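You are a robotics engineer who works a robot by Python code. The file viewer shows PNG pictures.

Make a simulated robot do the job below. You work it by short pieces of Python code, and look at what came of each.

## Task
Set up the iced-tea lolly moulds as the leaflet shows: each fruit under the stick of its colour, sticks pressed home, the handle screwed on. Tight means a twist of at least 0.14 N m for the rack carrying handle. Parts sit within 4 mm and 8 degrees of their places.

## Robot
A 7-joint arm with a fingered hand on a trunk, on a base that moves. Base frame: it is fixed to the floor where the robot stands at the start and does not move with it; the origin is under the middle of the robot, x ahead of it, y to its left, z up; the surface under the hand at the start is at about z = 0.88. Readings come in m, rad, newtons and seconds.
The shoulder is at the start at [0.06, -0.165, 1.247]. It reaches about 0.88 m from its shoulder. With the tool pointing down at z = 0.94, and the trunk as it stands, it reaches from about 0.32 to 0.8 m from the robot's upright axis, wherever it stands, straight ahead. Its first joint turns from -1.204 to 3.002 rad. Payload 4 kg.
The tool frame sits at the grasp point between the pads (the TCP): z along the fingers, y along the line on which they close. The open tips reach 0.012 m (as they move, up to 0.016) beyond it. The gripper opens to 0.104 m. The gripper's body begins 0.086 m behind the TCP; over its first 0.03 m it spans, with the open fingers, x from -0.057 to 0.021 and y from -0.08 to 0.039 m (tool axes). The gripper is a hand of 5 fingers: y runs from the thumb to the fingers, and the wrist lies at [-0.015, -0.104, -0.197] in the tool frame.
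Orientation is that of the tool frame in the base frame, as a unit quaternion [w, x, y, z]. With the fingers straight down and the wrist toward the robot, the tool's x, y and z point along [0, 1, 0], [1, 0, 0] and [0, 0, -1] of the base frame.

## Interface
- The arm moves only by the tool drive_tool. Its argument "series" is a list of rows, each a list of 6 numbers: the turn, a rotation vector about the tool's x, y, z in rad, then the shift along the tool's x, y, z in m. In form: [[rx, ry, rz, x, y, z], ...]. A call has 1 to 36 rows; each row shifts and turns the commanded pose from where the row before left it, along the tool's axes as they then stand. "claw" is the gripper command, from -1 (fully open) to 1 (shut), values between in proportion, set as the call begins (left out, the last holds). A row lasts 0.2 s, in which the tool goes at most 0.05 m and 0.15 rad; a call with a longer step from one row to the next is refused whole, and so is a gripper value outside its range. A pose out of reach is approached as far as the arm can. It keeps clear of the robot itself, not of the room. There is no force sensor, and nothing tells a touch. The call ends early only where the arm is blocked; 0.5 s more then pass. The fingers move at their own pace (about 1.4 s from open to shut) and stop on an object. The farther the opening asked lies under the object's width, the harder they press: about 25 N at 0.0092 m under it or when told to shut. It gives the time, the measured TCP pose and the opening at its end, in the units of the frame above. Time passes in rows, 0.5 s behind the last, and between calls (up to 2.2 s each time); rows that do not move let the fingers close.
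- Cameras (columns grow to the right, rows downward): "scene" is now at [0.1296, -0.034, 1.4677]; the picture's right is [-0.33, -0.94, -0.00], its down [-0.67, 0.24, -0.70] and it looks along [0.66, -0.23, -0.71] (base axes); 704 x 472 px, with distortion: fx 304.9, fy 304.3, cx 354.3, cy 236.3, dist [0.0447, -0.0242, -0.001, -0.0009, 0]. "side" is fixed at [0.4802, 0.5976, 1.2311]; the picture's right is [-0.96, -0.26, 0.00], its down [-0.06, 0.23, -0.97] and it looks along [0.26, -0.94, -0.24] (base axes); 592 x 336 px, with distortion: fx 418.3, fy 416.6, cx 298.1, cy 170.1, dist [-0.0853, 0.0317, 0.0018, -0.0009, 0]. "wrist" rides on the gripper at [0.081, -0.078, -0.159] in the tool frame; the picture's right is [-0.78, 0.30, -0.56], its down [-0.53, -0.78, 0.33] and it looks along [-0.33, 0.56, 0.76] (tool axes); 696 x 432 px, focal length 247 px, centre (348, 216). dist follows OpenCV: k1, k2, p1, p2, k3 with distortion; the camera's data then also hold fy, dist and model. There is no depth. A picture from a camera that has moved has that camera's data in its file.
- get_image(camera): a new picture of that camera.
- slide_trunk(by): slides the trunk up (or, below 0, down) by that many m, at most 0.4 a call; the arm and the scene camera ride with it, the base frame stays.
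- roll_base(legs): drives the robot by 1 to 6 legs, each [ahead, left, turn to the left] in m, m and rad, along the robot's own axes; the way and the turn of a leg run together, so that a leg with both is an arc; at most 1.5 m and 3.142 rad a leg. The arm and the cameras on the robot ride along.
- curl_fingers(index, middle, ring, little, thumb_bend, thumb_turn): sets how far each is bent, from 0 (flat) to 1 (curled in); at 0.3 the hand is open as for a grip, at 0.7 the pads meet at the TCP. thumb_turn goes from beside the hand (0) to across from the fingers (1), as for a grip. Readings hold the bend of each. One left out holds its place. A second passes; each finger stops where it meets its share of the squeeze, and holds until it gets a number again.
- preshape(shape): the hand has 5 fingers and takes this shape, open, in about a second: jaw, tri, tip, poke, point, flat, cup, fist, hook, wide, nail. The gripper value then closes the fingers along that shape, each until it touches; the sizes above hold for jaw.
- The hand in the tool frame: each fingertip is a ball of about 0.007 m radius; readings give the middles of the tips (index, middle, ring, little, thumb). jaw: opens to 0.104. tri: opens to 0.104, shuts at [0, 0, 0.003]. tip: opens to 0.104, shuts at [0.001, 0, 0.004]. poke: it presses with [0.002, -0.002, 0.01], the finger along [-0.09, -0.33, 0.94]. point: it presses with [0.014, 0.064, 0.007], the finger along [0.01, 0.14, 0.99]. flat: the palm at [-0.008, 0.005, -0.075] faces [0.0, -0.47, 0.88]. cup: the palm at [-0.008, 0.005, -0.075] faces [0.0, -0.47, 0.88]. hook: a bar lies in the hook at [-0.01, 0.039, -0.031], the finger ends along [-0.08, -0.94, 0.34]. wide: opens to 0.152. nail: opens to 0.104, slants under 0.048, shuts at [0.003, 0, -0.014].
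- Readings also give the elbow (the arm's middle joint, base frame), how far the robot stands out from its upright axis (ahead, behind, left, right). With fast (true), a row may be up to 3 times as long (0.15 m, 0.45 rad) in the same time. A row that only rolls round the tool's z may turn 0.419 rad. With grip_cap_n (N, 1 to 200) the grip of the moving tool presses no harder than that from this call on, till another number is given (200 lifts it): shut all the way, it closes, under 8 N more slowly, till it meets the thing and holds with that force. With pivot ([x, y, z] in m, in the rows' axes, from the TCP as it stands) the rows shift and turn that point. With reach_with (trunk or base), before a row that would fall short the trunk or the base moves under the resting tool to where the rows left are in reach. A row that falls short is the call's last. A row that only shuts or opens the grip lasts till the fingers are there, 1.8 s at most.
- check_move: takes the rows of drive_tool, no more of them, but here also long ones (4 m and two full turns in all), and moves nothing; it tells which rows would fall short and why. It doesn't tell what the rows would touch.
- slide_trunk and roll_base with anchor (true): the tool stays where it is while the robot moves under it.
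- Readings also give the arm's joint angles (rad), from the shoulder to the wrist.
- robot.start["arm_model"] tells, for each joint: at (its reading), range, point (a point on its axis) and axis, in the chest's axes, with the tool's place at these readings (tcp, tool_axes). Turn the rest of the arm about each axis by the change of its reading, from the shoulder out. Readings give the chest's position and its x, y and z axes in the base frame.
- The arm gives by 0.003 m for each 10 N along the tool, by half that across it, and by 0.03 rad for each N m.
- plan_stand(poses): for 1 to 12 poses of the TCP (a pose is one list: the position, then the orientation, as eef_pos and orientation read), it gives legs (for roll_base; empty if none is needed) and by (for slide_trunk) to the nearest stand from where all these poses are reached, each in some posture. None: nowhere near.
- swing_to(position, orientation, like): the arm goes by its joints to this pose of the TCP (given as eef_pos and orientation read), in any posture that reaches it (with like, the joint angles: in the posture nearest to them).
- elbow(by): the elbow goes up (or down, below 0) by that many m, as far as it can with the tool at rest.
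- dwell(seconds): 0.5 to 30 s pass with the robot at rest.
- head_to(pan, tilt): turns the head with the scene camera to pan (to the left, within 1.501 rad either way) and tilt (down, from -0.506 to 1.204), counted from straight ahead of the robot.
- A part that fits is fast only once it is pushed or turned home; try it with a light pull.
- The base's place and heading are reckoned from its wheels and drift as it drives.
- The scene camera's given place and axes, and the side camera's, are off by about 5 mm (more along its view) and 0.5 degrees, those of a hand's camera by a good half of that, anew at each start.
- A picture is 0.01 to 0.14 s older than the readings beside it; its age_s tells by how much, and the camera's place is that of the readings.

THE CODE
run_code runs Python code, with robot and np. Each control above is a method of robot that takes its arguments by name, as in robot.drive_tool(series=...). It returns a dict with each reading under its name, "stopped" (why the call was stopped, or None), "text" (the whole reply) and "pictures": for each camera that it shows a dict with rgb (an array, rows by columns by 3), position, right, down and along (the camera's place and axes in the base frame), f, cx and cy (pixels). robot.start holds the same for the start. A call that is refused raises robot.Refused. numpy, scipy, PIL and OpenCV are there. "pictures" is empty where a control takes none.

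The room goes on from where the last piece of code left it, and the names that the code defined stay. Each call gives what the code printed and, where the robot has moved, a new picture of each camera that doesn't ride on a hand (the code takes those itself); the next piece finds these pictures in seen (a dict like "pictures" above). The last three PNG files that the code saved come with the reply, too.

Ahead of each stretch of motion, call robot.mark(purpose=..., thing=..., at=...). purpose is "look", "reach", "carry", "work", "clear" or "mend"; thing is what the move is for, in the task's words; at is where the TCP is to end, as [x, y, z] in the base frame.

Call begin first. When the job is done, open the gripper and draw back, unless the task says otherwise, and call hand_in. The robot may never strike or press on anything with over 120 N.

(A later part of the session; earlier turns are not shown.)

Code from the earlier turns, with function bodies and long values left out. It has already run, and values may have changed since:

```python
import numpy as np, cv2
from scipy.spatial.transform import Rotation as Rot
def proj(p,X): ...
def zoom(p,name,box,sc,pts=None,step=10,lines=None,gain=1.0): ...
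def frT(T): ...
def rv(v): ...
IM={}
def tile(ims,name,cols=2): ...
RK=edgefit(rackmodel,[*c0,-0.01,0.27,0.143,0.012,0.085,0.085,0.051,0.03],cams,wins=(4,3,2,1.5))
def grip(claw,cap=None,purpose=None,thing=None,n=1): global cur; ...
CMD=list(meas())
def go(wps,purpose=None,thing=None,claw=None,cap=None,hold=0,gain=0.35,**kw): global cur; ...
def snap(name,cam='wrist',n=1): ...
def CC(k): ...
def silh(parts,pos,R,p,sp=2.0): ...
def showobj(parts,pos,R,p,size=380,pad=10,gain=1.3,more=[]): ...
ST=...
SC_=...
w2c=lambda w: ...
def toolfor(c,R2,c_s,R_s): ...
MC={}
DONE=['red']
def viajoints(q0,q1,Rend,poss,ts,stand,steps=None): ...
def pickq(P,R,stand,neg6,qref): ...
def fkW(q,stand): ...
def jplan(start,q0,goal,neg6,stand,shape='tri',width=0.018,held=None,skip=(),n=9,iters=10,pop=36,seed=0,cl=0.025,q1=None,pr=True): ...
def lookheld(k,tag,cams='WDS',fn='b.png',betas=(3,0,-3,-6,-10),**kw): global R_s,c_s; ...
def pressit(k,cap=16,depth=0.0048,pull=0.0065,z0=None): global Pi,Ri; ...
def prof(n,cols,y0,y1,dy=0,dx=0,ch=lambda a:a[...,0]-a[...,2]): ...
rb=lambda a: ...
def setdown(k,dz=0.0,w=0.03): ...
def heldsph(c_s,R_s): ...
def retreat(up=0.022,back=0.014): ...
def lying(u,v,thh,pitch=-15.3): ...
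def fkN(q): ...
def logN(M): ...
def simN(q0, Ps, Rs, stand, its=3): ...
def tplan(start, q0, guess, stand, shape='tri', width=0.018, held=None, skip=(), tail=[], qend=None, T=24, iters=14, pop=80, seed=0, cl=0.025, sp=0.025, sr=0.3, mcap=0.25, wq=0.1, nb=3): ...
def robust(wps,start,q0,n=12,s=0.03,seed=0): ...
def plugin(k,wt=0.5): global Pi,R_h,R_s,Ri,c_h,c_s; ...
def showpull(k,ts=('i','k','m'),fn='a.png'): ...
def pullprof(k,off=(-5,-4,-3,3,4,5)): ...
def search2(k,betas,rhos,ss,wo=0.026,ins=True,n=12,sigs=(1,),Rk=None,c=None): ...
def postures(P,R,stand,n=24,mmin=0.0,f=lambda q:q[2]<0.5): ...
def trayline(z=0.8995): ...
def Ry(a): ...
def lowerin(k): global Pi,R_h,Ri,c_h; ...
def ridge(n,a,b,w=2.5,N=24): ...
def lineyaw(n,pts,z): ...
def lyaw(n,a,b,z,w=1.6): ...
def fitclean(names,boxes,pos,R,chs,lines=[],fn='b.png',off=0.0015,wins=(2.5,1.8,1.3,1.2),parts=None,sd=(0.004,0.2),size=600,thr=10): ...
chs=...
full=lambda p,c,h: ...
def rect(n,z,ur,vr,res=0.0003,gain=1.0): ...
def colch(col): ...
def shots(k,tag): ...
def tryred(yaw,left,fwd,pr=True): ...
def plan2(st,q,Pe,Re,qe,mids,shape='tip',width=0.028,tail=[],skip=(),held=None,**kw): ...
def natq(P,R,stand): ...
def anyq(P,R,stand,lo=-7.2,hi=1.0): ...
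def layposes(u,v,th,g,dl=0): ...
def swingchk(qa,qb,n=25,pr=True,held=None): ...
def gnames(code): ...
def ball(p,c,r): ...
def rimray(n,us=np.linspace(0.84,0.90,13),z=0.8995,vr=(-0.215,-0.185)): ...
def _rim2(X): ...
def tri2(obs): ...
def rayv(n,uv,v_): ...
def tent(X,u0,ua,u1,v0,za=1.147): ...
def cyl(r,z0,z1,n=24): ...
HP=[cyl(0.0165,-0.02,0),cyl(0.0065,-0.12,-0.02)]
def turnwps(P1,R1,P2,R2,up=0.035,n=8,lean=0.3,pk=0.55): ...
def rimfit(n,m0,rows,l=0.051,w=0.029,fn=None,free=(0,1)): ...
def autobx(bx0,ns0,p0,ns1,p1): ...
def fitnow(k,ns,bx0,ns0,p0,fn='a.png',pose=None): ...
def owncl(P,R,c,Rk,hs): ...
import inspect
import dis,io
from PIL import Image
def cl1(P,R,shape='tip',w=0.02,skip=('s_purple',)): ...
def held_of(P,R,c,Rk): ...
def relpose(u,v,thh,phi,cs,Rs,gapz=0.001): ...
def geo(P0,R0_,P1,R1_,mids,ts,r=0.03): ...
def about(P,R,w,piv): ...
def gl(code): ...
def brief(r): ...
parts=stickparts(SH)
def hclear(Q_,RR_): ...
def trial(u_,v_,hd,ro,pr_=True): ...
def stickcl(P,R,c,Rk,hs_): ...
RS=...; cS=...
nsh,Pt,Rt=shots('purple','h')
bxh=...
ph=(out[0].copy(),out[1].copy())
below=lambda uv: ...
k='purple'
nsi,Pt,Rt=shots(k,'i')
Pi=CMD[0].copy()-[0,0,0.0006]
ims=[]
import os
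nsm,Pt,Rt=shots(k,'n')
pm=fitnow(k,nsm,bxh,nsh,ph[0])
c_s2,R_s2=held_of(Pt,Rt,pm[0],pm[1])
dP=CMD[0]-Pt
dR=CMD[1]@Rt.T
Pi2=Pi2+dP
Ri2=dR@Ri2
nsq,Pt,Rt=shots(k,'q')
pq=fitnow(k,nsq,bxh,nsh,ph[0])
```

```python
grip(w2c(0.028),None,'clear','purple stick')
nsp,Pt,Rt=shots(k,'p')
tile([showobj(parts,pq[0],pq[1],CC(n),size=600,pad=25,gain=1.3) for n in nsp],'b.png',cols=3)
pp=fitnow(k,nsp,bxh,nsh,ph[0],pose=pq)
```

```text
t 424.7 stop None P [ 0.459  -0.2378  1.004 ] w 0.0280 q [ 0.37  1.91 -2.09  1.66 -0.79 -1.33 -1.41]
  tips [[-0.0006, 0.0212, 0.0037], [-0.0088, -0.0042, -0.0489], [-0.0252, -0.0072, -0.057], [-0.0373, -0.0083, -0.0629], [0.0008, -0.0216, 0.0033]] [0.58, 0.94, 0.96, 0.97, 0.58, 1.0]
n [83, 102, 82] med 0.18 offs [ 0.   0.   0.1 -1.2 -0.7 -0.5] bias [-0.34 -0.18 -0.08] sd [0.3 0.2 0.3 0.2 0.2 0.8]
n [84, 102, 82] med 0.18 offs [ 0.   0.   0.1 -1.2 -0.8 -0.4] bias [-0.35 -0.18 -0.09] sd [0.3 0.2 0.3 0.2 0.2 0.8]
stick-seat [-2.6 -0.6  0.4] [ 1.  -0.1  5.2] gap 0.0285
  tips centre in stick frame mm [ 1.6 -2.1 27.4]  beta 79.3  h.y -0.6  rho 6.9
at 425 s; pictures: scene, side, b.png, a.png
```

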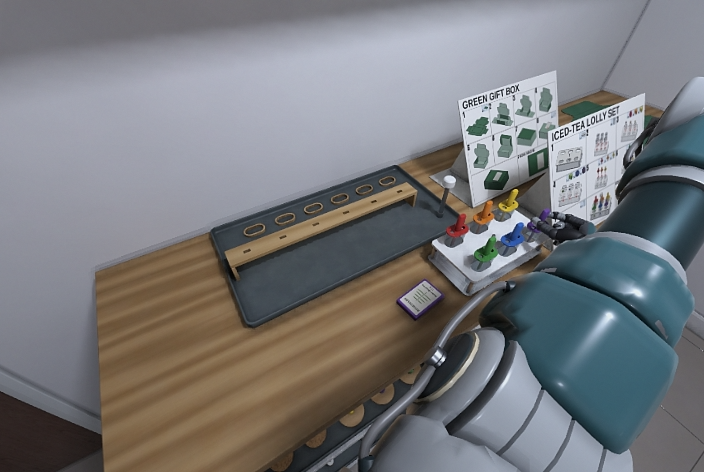

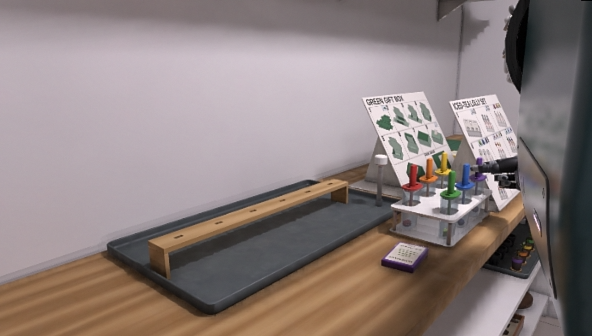

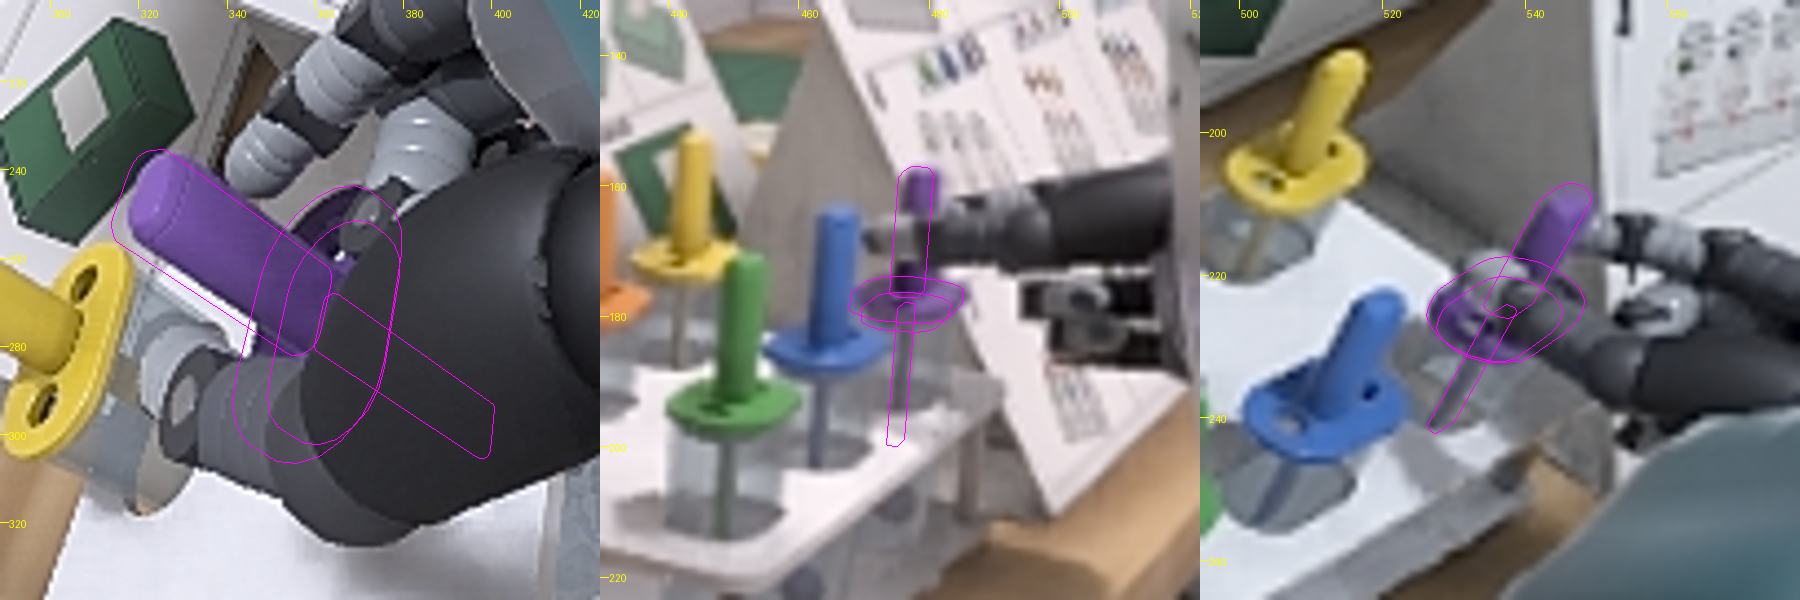

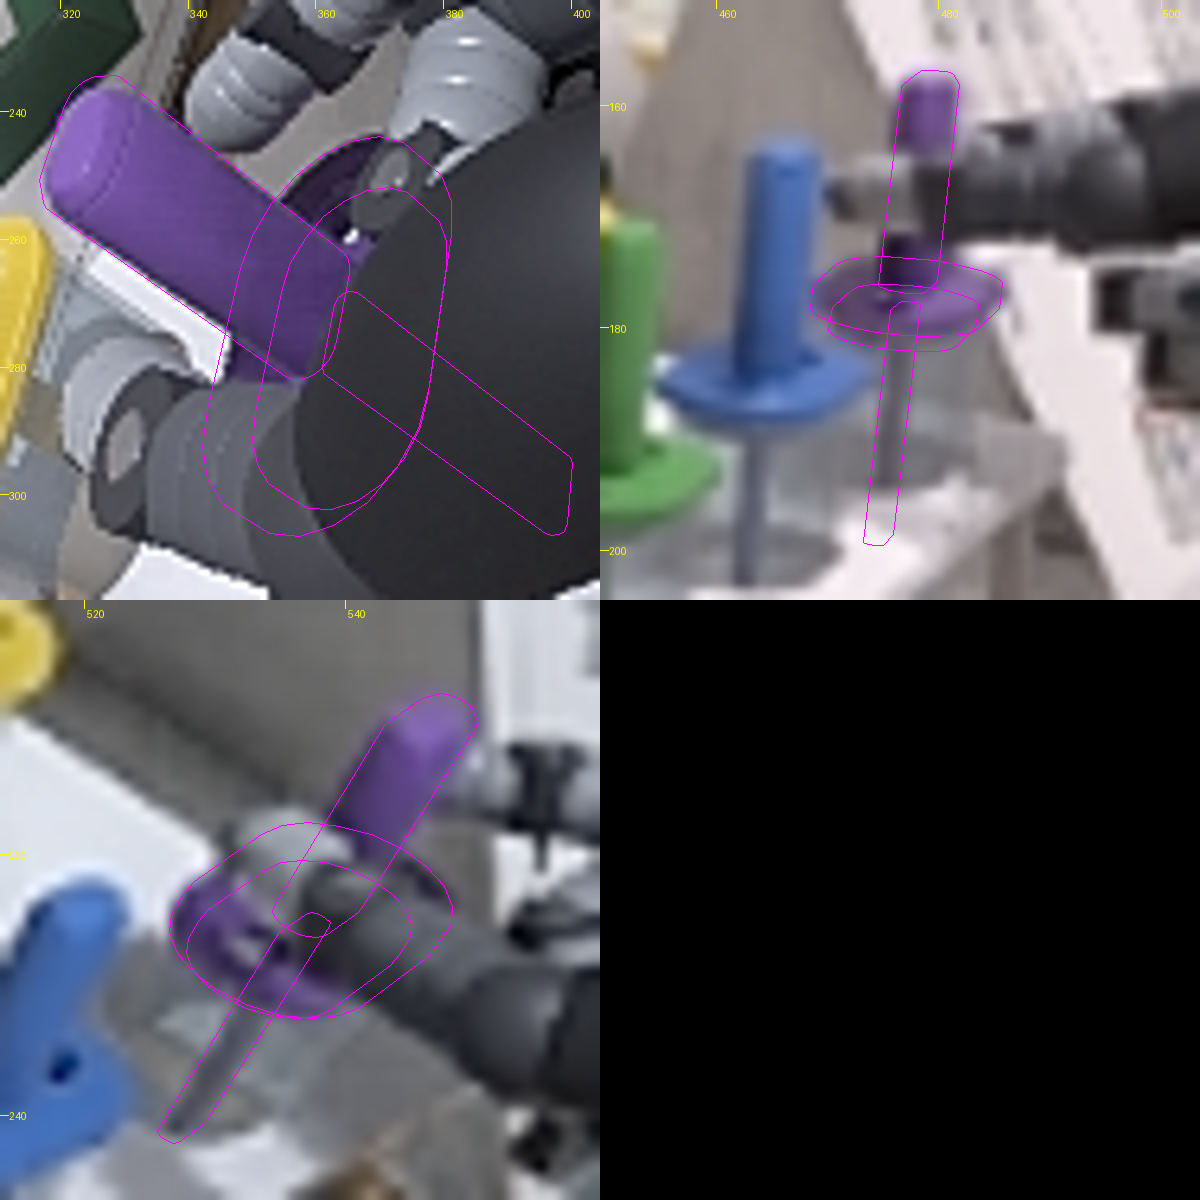

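```python
snap('Wppurple','wrist',4); snap('Sppurple','scene',6); snap('Dppurple','side',6)
bxp=[[(312,232,332,254,'purple'),(332,238,358,262,'purple'),(322,254,344,278,'ng'),(352,243,368,256,'ng'),(343,273,349,282,'ng')],
     [(474,155,484,164,'ng'),(468,172,487,183,'purple'),(471,183,480,194,'ng')],
     [(540,205,552,216,'purple'),(524,221,530,229,'ng'),(529,228,541,234,'purple'),(524,232,535,243,'ng')]]
for y0 in (0,3,7):
    out=fitclean(nsp,bxp,pp[0],rv([0,0,np.radians(y0)])@RS,chs,fn='a.png',sd=(0.003,0.2),wins=(2.5,1.8,1.3,1.2,1.2))
    print((out[0]-cS)*1000,np.degrees(Rot.from_matrix(out[1]@RS.T).as_rotvec()))
print(RK)
```

```text
n [104, 86, 97] med 0.14 offs [ 0.   0.  -0.  -1.4 -0.9 -0.4] bias [-0.41 -0.23 -0.21] sd [0.3 0.2 0.2 0.1 0.1 0.7]
[-1.4882 -1.1917  0.0073] [ 0.2206 -0.0051  2.9622]
n [104, 86, 97] med 0.13 offs [ 0.   0.  -0.  -1.4 -0.9 -0.4] bias [-0.4  -0.23 -0.21] sd [0.3 0.2 0.2 0.1 0.1 0.7]
[-1.4976 -1.188   0.0029] [ 0.2122 -0.0134  3.054 ]
n [104, 86, 97] med 0.13 offs [ 0.   0.  -0.  -1.4 -0.9 -0.4] bias [-0.4  -0.23 -0.21] sd [0.3 0.2 0.2 0.1 0.1 0.7]
[-1.4944 -1.1934  0.0024] [ 0.2053 -0.0133  2.9875]
[ 0.5047 -0.1539  0.9436 -0.0027  0.2678  0.139   0.0117  0.0836  0.0846  0.052   0.0294]
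at 425 s; pictures: a.png
```

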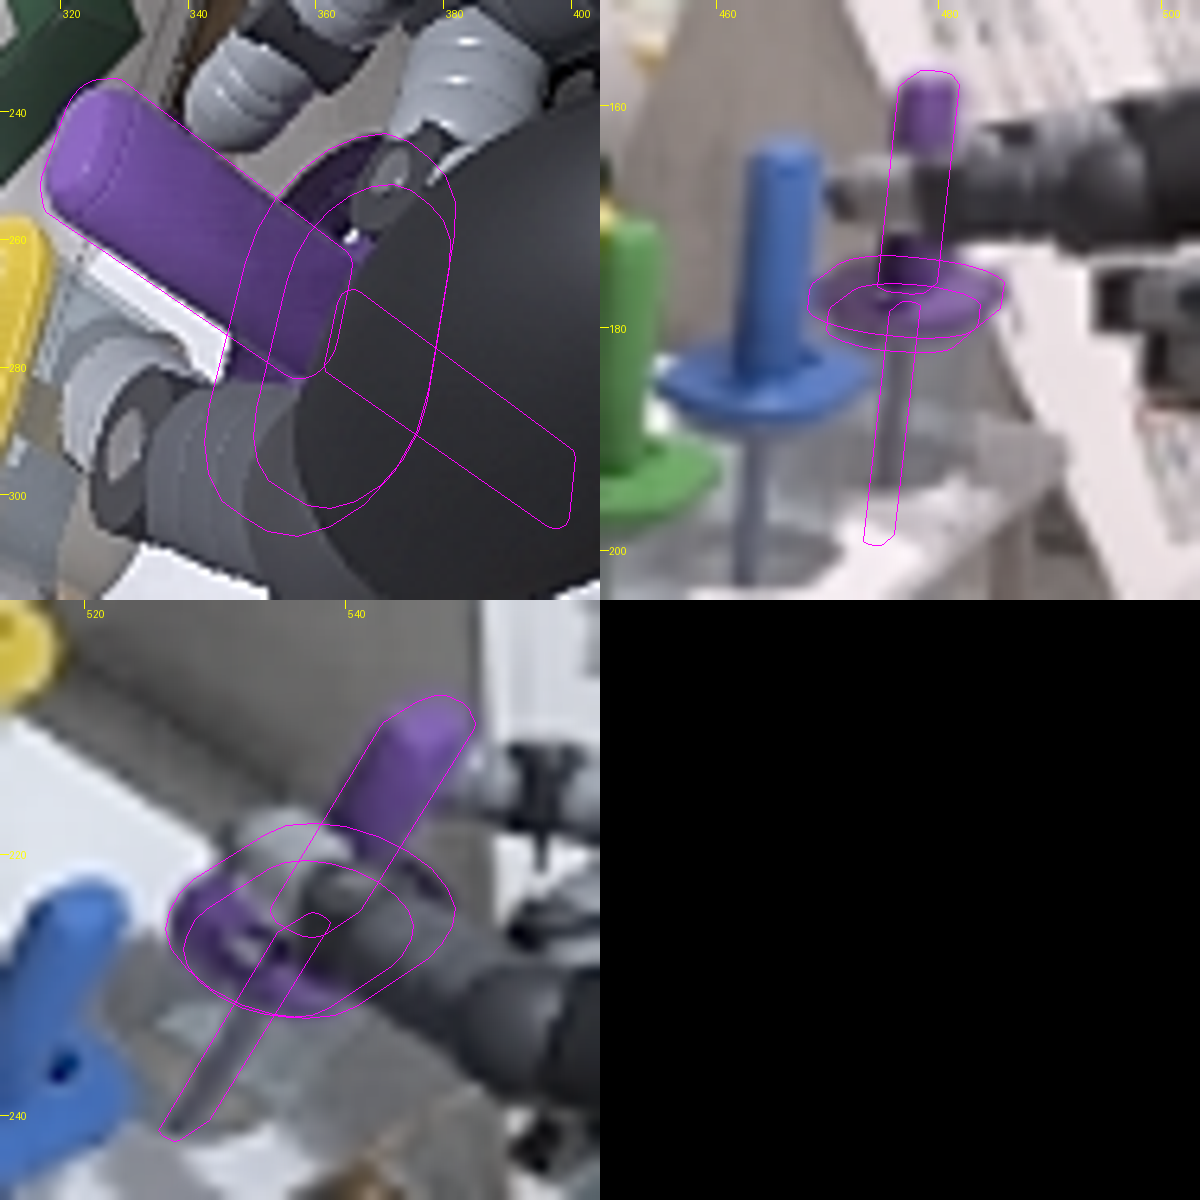

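```python
MC[k]=out[0].copy()
if k not in DONE: DONE.append(k)
print(type(ST[k]),len(ST[k]),ST['blue'][0],ST['blue'][1].round(2), ST[k][0])
print([ (i.opname,i.argrepr) for i in dis.get_instructions(setdown)][-40:])
print([ (i.opname,i.argrepr) for i in dis.get_instructions(SC_['s_purple'])])
print([(p.min(0).round(4),p.max(0).round(4)) for p in HP])
Image.fromarray(IM['Wppurple']['rgb']).resize((1740,1080),Image.LANCZOS).save('a.png')
```

```text
<class 'list'> 4 [ 0.4622 -0.1531  0.9762] [[ 0. -1.  0.]
 [ 1.  0.  0.]
 [ 0.  0.  1.]] [0.8299 0.3891 0.9128]
[('LOAD_CONST', '4'), ('CALL', ''), ('POP_TOP', ''), ('LOAD_GLOBAL', 'snap + NULL'), ('LOAD_CONST', "'Wp'"), ('LOAD_FAST', 'k'), ('BINARY_OP', '+'), ('CALL', ''), ('POP_TOP', ''), ('LOAD_GLOBAL', 'sync + NULL'), ('LOAD_CONST', '0.6'), ('CALL', ''), ('POP_TOP', ''), ('LOAD_GLOBAL', 'MC'), ('LOAD_FAST', 'k'), ('BINARY_SUBSCR', ''), ('LOAD_ATTR', 'copy + NULL|self'), ('CALL', ''), ('LOAD_GLOBAL', 'seat + NULL'), ('LOAD_FAST', 'k'), ('CALL', ''), ('LOAD_CONST', '1'), ('BINARY_SUBSCR', ''), ('SWAP', ''), ('LOAD_GLOBAL', 'ST'), ('LOAD_FAST', 'k'), ('BINARY_SUBSCR', ''), ('LOAD_CONST', '0'), ('STORE_SUBSCR', ''), ('LOAD_GLOBAL', 'ST'), ('LOAD_FAST', 'k'), ('BINARY_SUBSCR', ''), ('LOAD_CONST', '1'), ('STORE_SUBSCR', ''), ('LOAD_GLOBAL', 'DONE'), ('LOAD_ATTR', 'append + NULL|self'), ('LOAD_FAST', 'k'), ('CALL', ''), ('POP_TOP', ''), ('RETURN_CONST', 'None')]
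[('COPY_FREE_VARS', ''), ('RESUME', ''), ('LOAD_GLOBAL', 'sdstick + NULL'), ('LOAD_FAST', 'X'), ('LOAD_GLOBAL', 'ST'), ('LOAD_DEREF', 'k'), ('BINARY_SUBSCR', ''), ('LOAD_CONST', '0'), ('BINARY_SUBSCR', ''), ('LOAD_GLOBAL', 'ST'), ('LOAD_DEREF', 'k'), ('BINARY_SUBSCR', ''), ('LOAD_CONST', '1'), ('BINARY_SUBSCR', ''), ('CALL', ''), ('RETURN_VALUE', '')]
[(array([-0.0165, -0.0165, -0.02  ]), array([0.0165, 0.0165, 0.    ])), (array([-0.0065, -0.0065, -0.12  ]), array([ 0.0065,  0.0065, -0.02  ]))]
at 425 s; pictures: a.png
```

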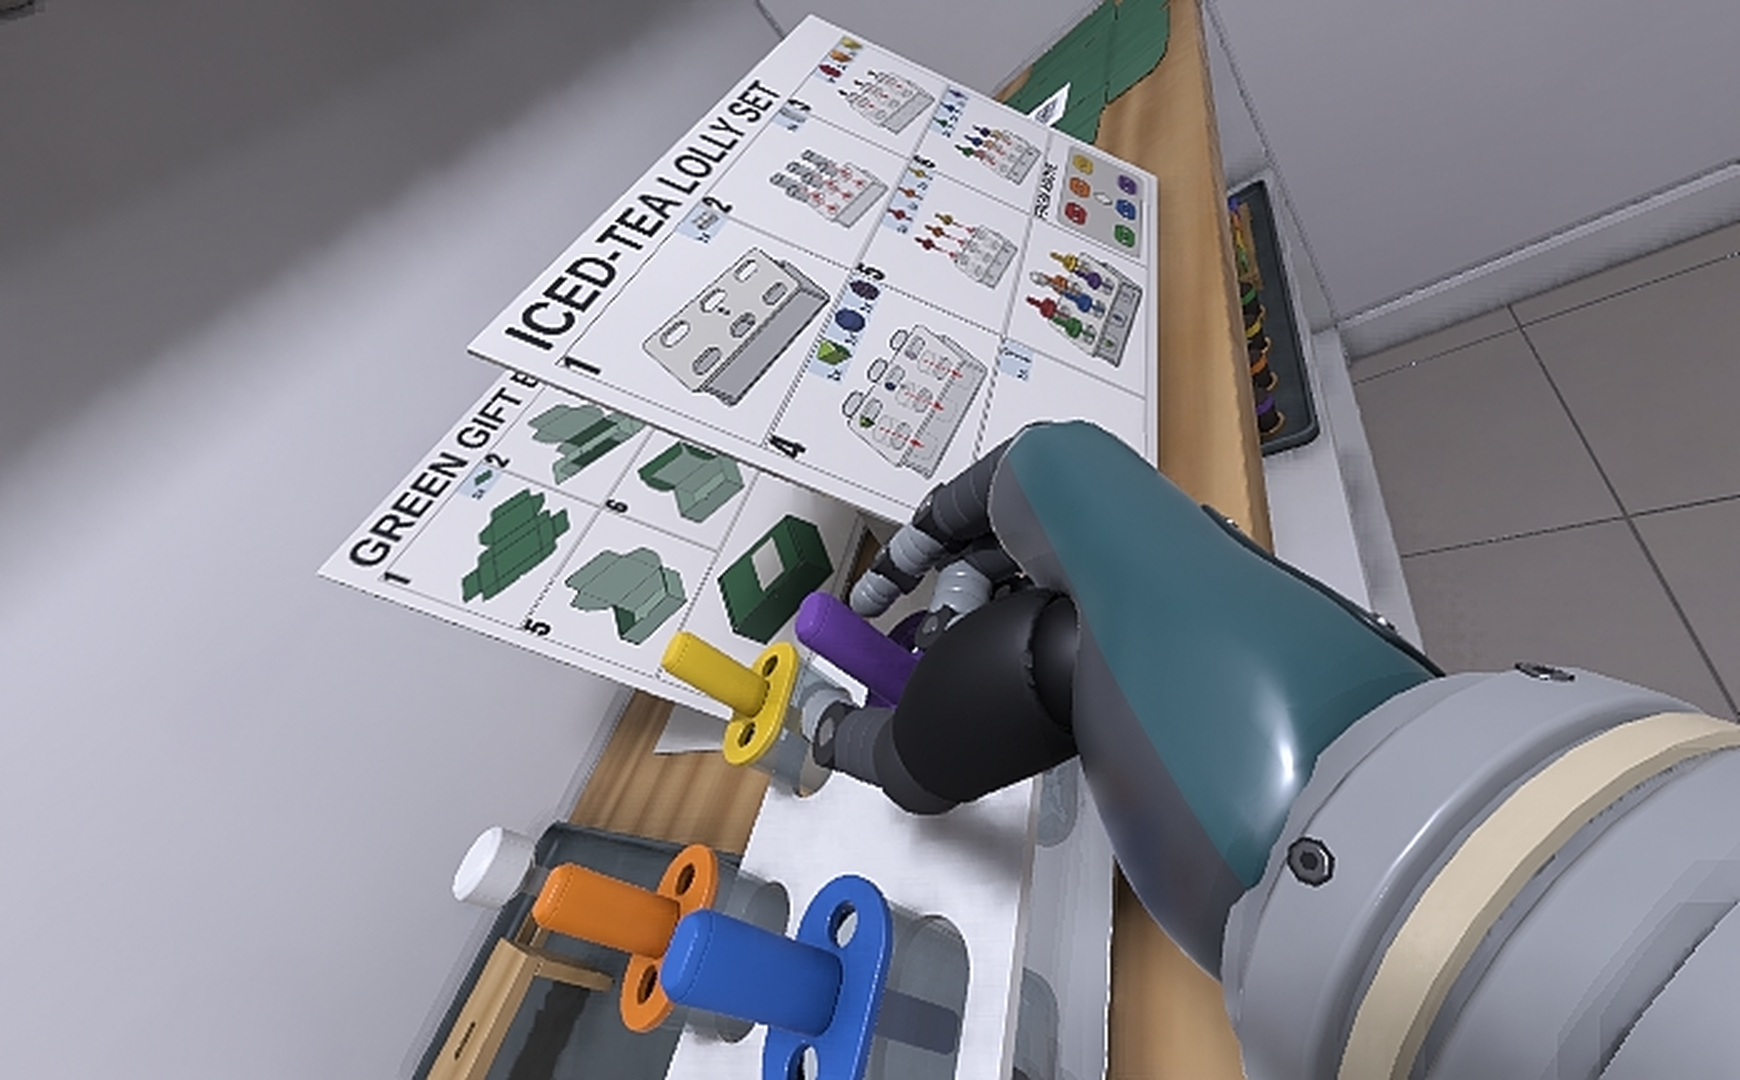

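```python
ST[k][0]=MC[k].copy(); ST[k][1]=out[1].copy()
def views(X,n=24,rad=0.02):
    L=[]
    for nm in IM:
        try: p=CC(nm)
        except Exception: continue
        if p.get('cam')!='wrist': continue
        Xb=frT(X); d=Xb-p['position']; zc=d@p['along']
        if zc<0.03: continue
        uv=proj(p,Xb[None])[0]
        if not(15<uv[0]<680 and 12<uv[1]<420): continue
        L.append((zc,nm,uv))
    L.sort(key=lambda x:x[0]); return L[:n]
def crops(L,fn,rad=0.025,sz=220,cols=8):
    ims=[]
    from PIL import ImageDraw
    for zc,nm,uv in L:
        r=247*rad/zc
        im=Image.fromarray(IM[nm]['rgb']).transform((sz,sz),Image.EXTENT,(uv[0]+.5-r,uv[1]+.5-r,uv[0]+.5+r,uv[1]+.5+r),Image.BICUBIC)
        ImageDraw.Draw(im).text((2,2),'%s %.2f'%(nm,zc),fill=(255,255,0)); ims.append(im)
    tile(ims,fn,cols=cols)
print(len(IM))
L=views(np.array([RK[0],RK[1],0.95]),64); crops(L,'a.png')
L2=views(np.array([0.671,-0.154,0.895]),32); crops(L2,'b.png')
```

```text
332
at 425 s; pictures: a.png, b.png
```

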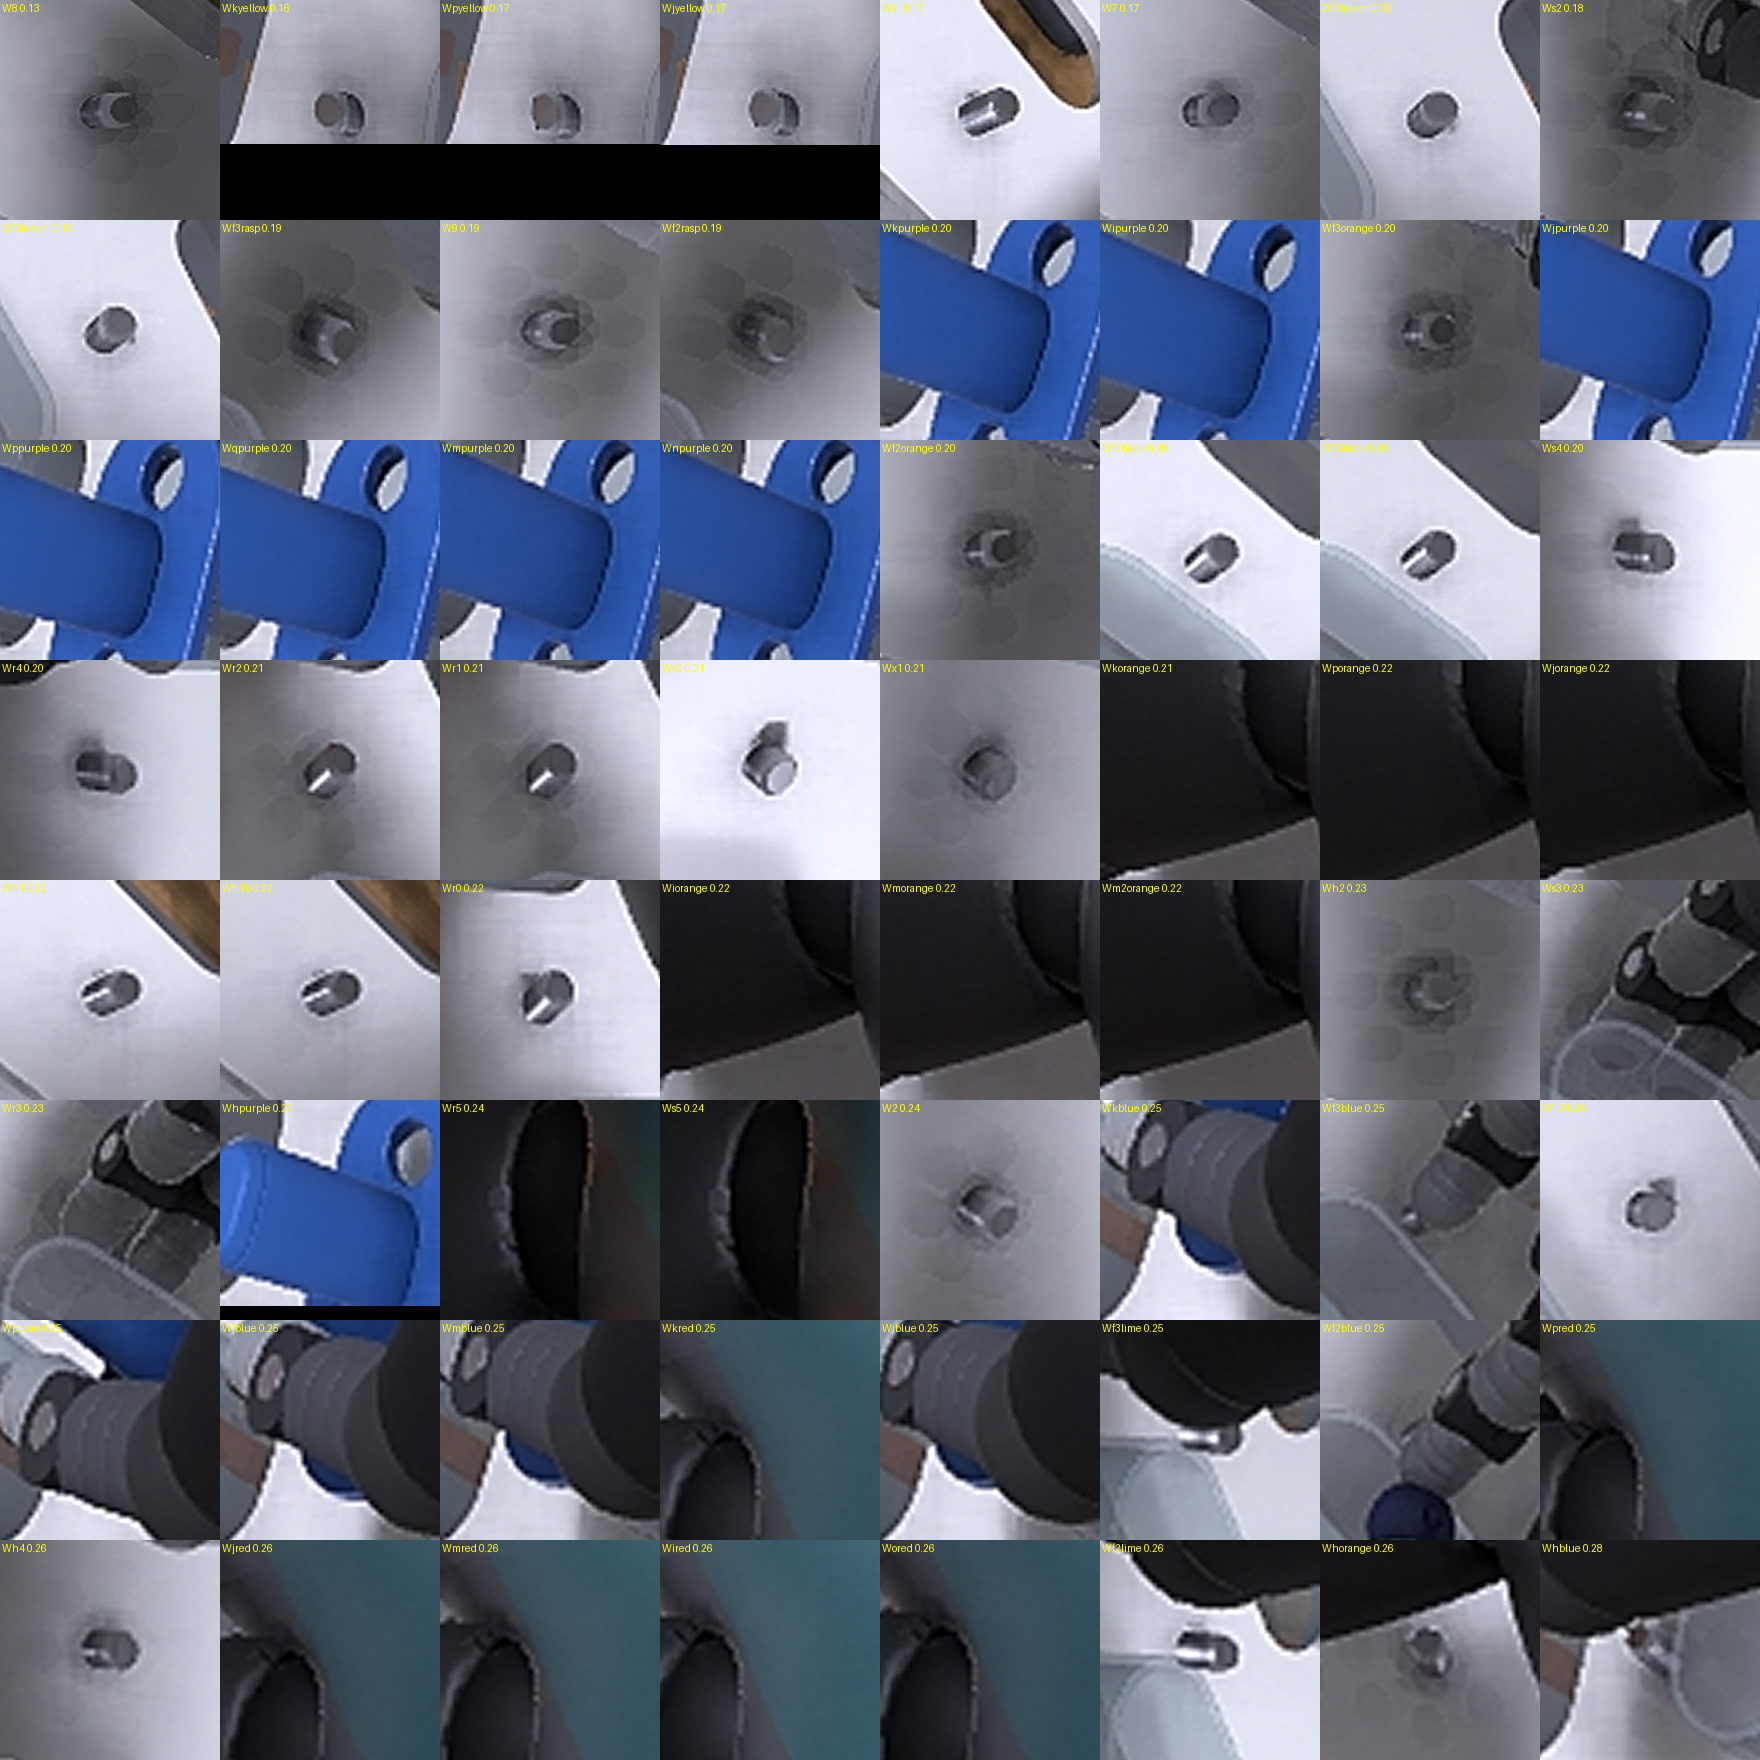

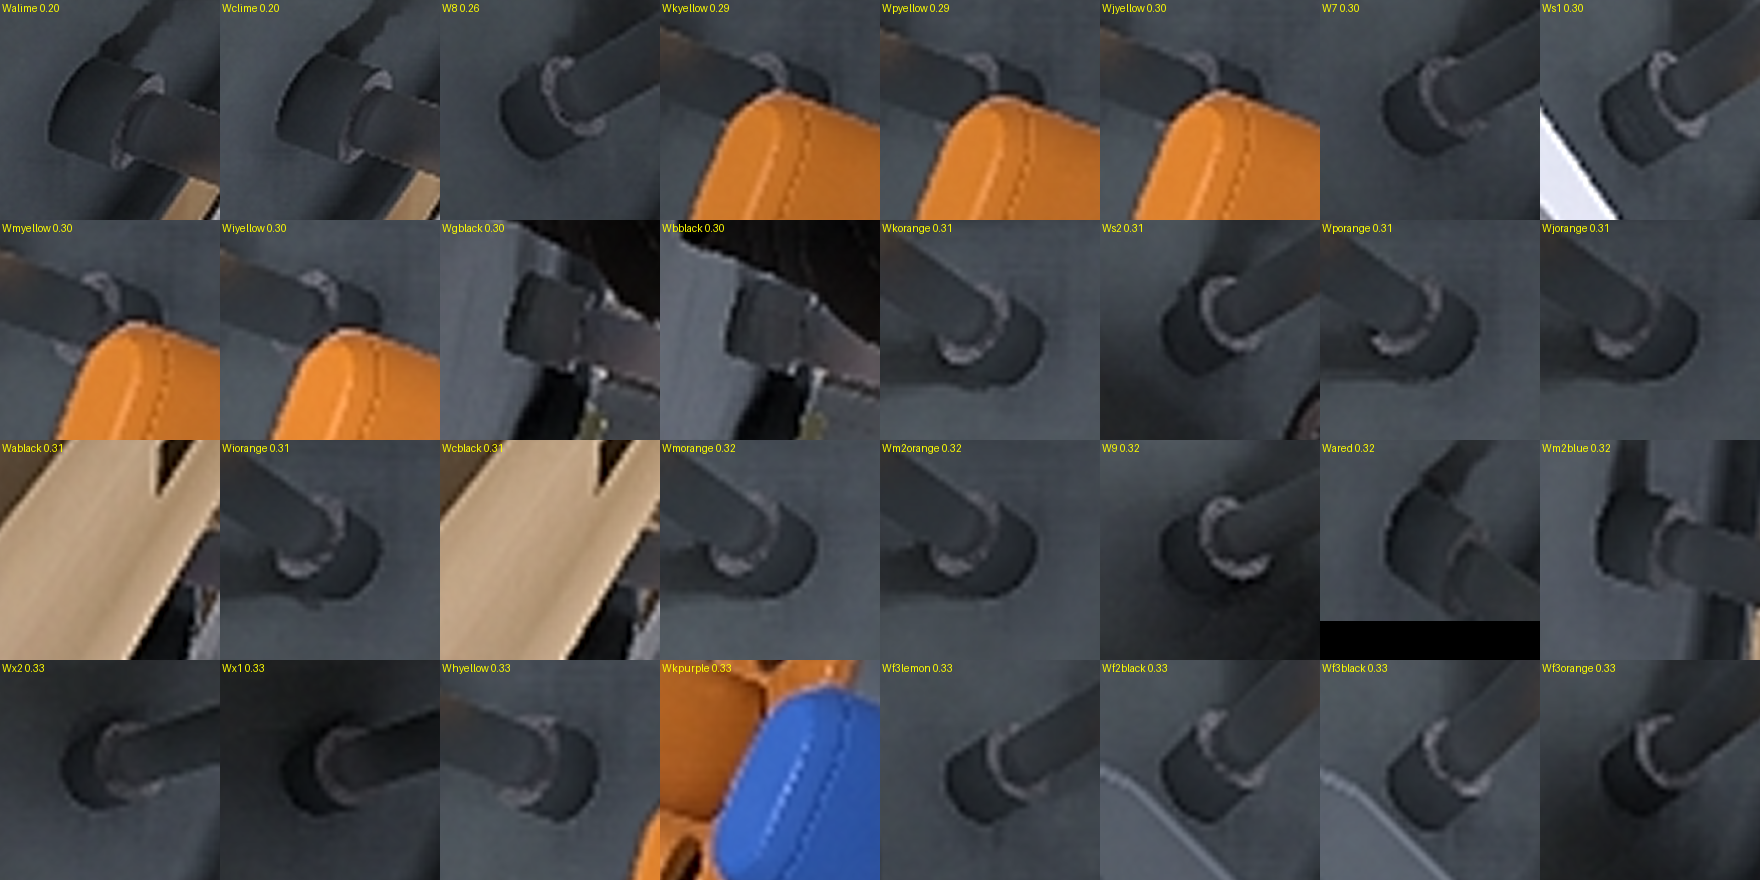

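```python
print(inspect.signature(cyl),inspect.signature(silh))
print([x[1] for x in L[:40]])
def cylp(r,z0,z1,n=32):
    a=np.linspace(0,2*np.pi,n,endpoint=False); c=np.c_[r*np.cos(a),r*np.sin(a)]
    return np.vstack([np.c_[c,np.full(n,z0)],np.c_[c,np.full(n,z1)]])
STUD=[cylp(0.005,0,0.012)]
nmS=['Ws1','Wf3lemon','Wf3black','Wx2','Wh1','Ws4','Wr0','Wkyellow','Wf2lime','Wr1']
nmS=[n for n in nmS if n in IM]
tile([showobj(STUD,np.array([RK[0],RK[1],0.9436]),np.eye(3),CC(n),size=340,pad=6,gain=1.0) for n in nmS],'a.png',cols=5)
HPn=[cylp(0.0165,0.108,0.128),cylp(0.0065,0.016,0.108),cylp(0.010,0,0.016)]
nmH=['Walime','W8','Ws1','Wgblack','Wm2blue','Wporange','Wf3black','Dppurple','Sppurple','Whpurple']
tile([showobj(HPn,np.array([0.671,-0.154,0.8866]),np.eye(3),CC(n),size=440,pad=6,gain=1.8) for n in nmH],'b.png',cols=4)
```

```text
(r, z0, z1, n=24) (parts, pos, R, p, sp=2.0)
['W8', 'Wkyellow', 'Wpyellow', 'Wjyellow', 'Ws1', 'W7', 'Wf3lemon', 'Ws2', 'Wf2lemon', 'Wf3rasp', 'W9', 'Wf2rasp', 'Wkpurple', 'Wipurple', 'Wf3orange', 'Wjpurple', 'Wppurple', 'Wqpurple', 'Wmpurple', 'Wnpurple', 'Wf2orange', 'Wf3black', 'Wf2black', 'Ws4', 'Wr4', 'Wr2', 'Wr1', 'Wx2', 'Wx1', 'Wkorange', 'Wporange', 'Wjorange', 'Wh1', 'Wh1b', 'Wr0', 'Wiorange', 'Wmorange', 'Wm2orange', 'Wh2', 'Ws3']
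at 425 s; pictures: a.png, b.png
```

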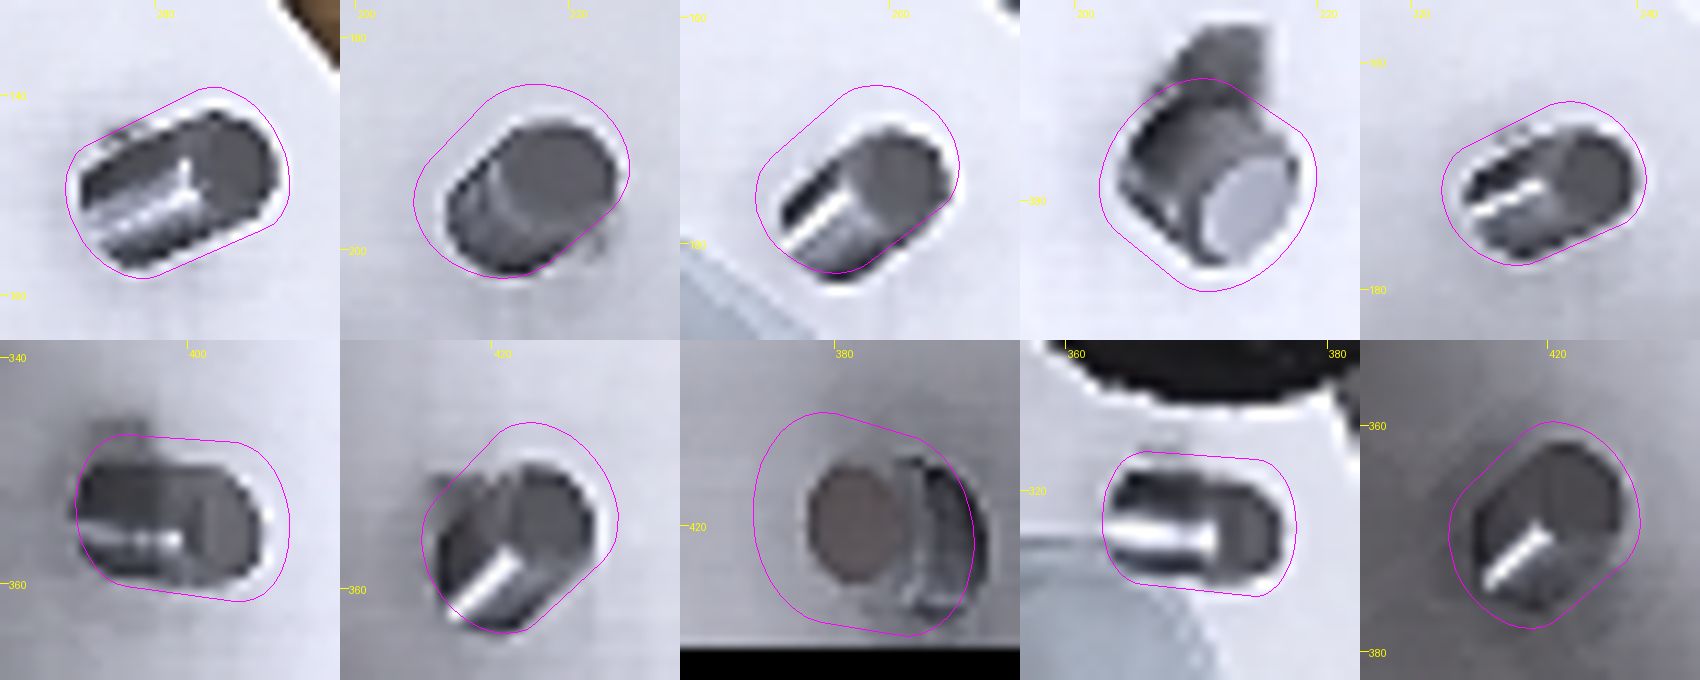

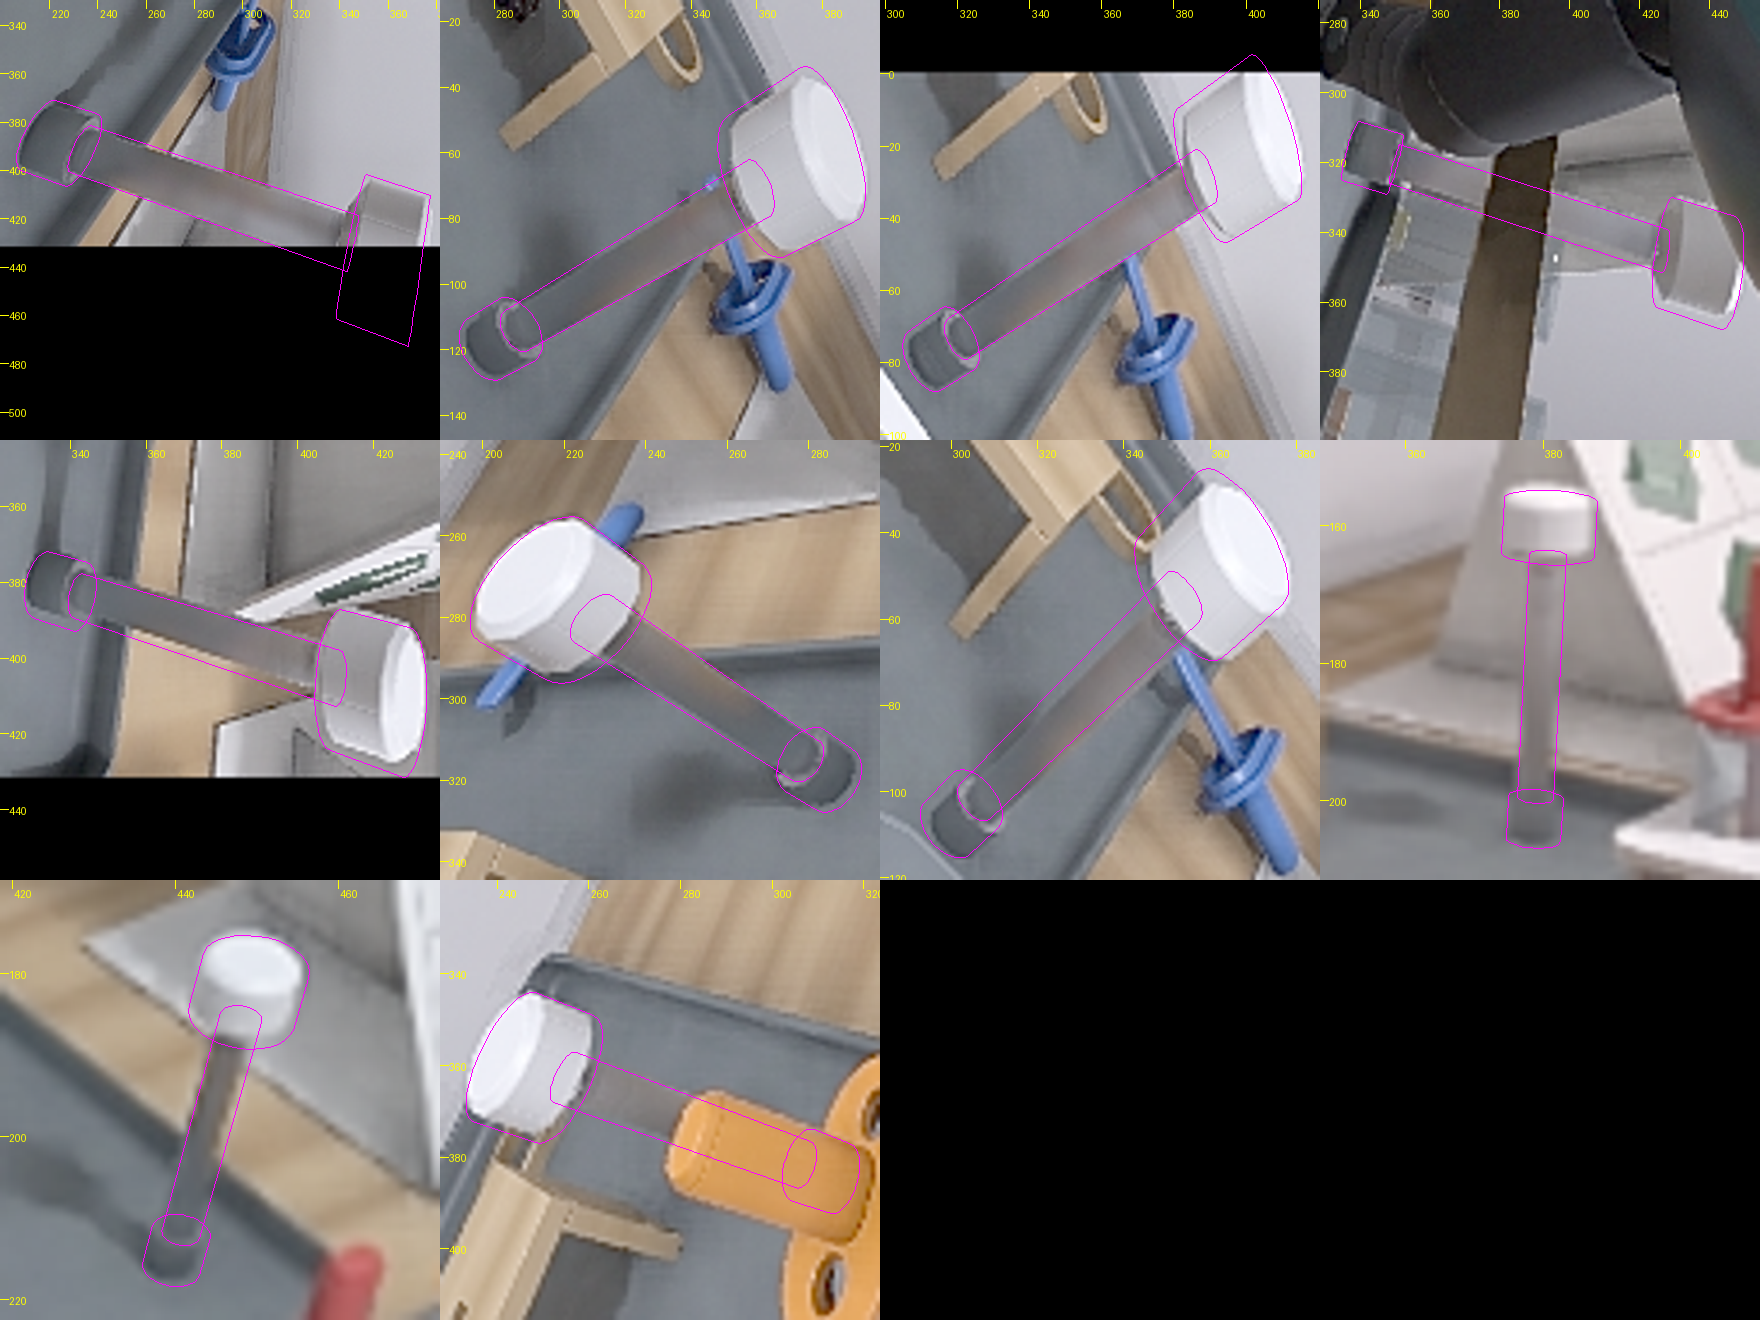

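```python
L3=views(np.array([0.671,-0.154,1.006]),24); crops(L3,'a.png',rad=0.026,sz=290,cols=6)
am=robot.start['arm_model']; print(am)
```

```text
{'at': [1.15768, 1.9532, -0.85102, 1.60413, 1.9045, -1.26938, -0.26546], 'range': [[-1.15192, 2.96706], [-0.40143, 2.56563], [-2.56563, 2.56563], [0.03491, 2.51327], [-2.86234, 2.86234], [-2.00713, 2.00713], [-3.00197, 3.00197]], 'point': [[0.0595, -0.0894, 0.0003], [0.0595, -0.1594, 0.0007], [0.0246, -0.2539, 0.0164], [-0.0387, -0.4801, 0.0595], [0.0487, -0.5243, 0.0955], [0.2477, -0.5782, 0.1651], [0.2808, -0.5786, 0.1212]], 'axis': [[0.0, -1.0, 0.0045], [-0.4011, -0.0041, -0.916], [-0.3418, -0.9271, 0.1539], [-0.2585, 0.2502, 0.933], [0.9144, -0.2481, 0.3199], [-0.2096, -0.9662, -0.1501], [0.6022, -0.0067, -0.7983]], 'slides': [False, False, False, False, False, False, False], 'tcp': [0.3522, -0.5649, -0.0322], 'tool_axes': [[0.0002, 1.0, -0.0082], [1.0, -0.0002, 0.0004], [0.0004, -0.0082, -1.0]]}
at 425 s; pictures: a.png
```

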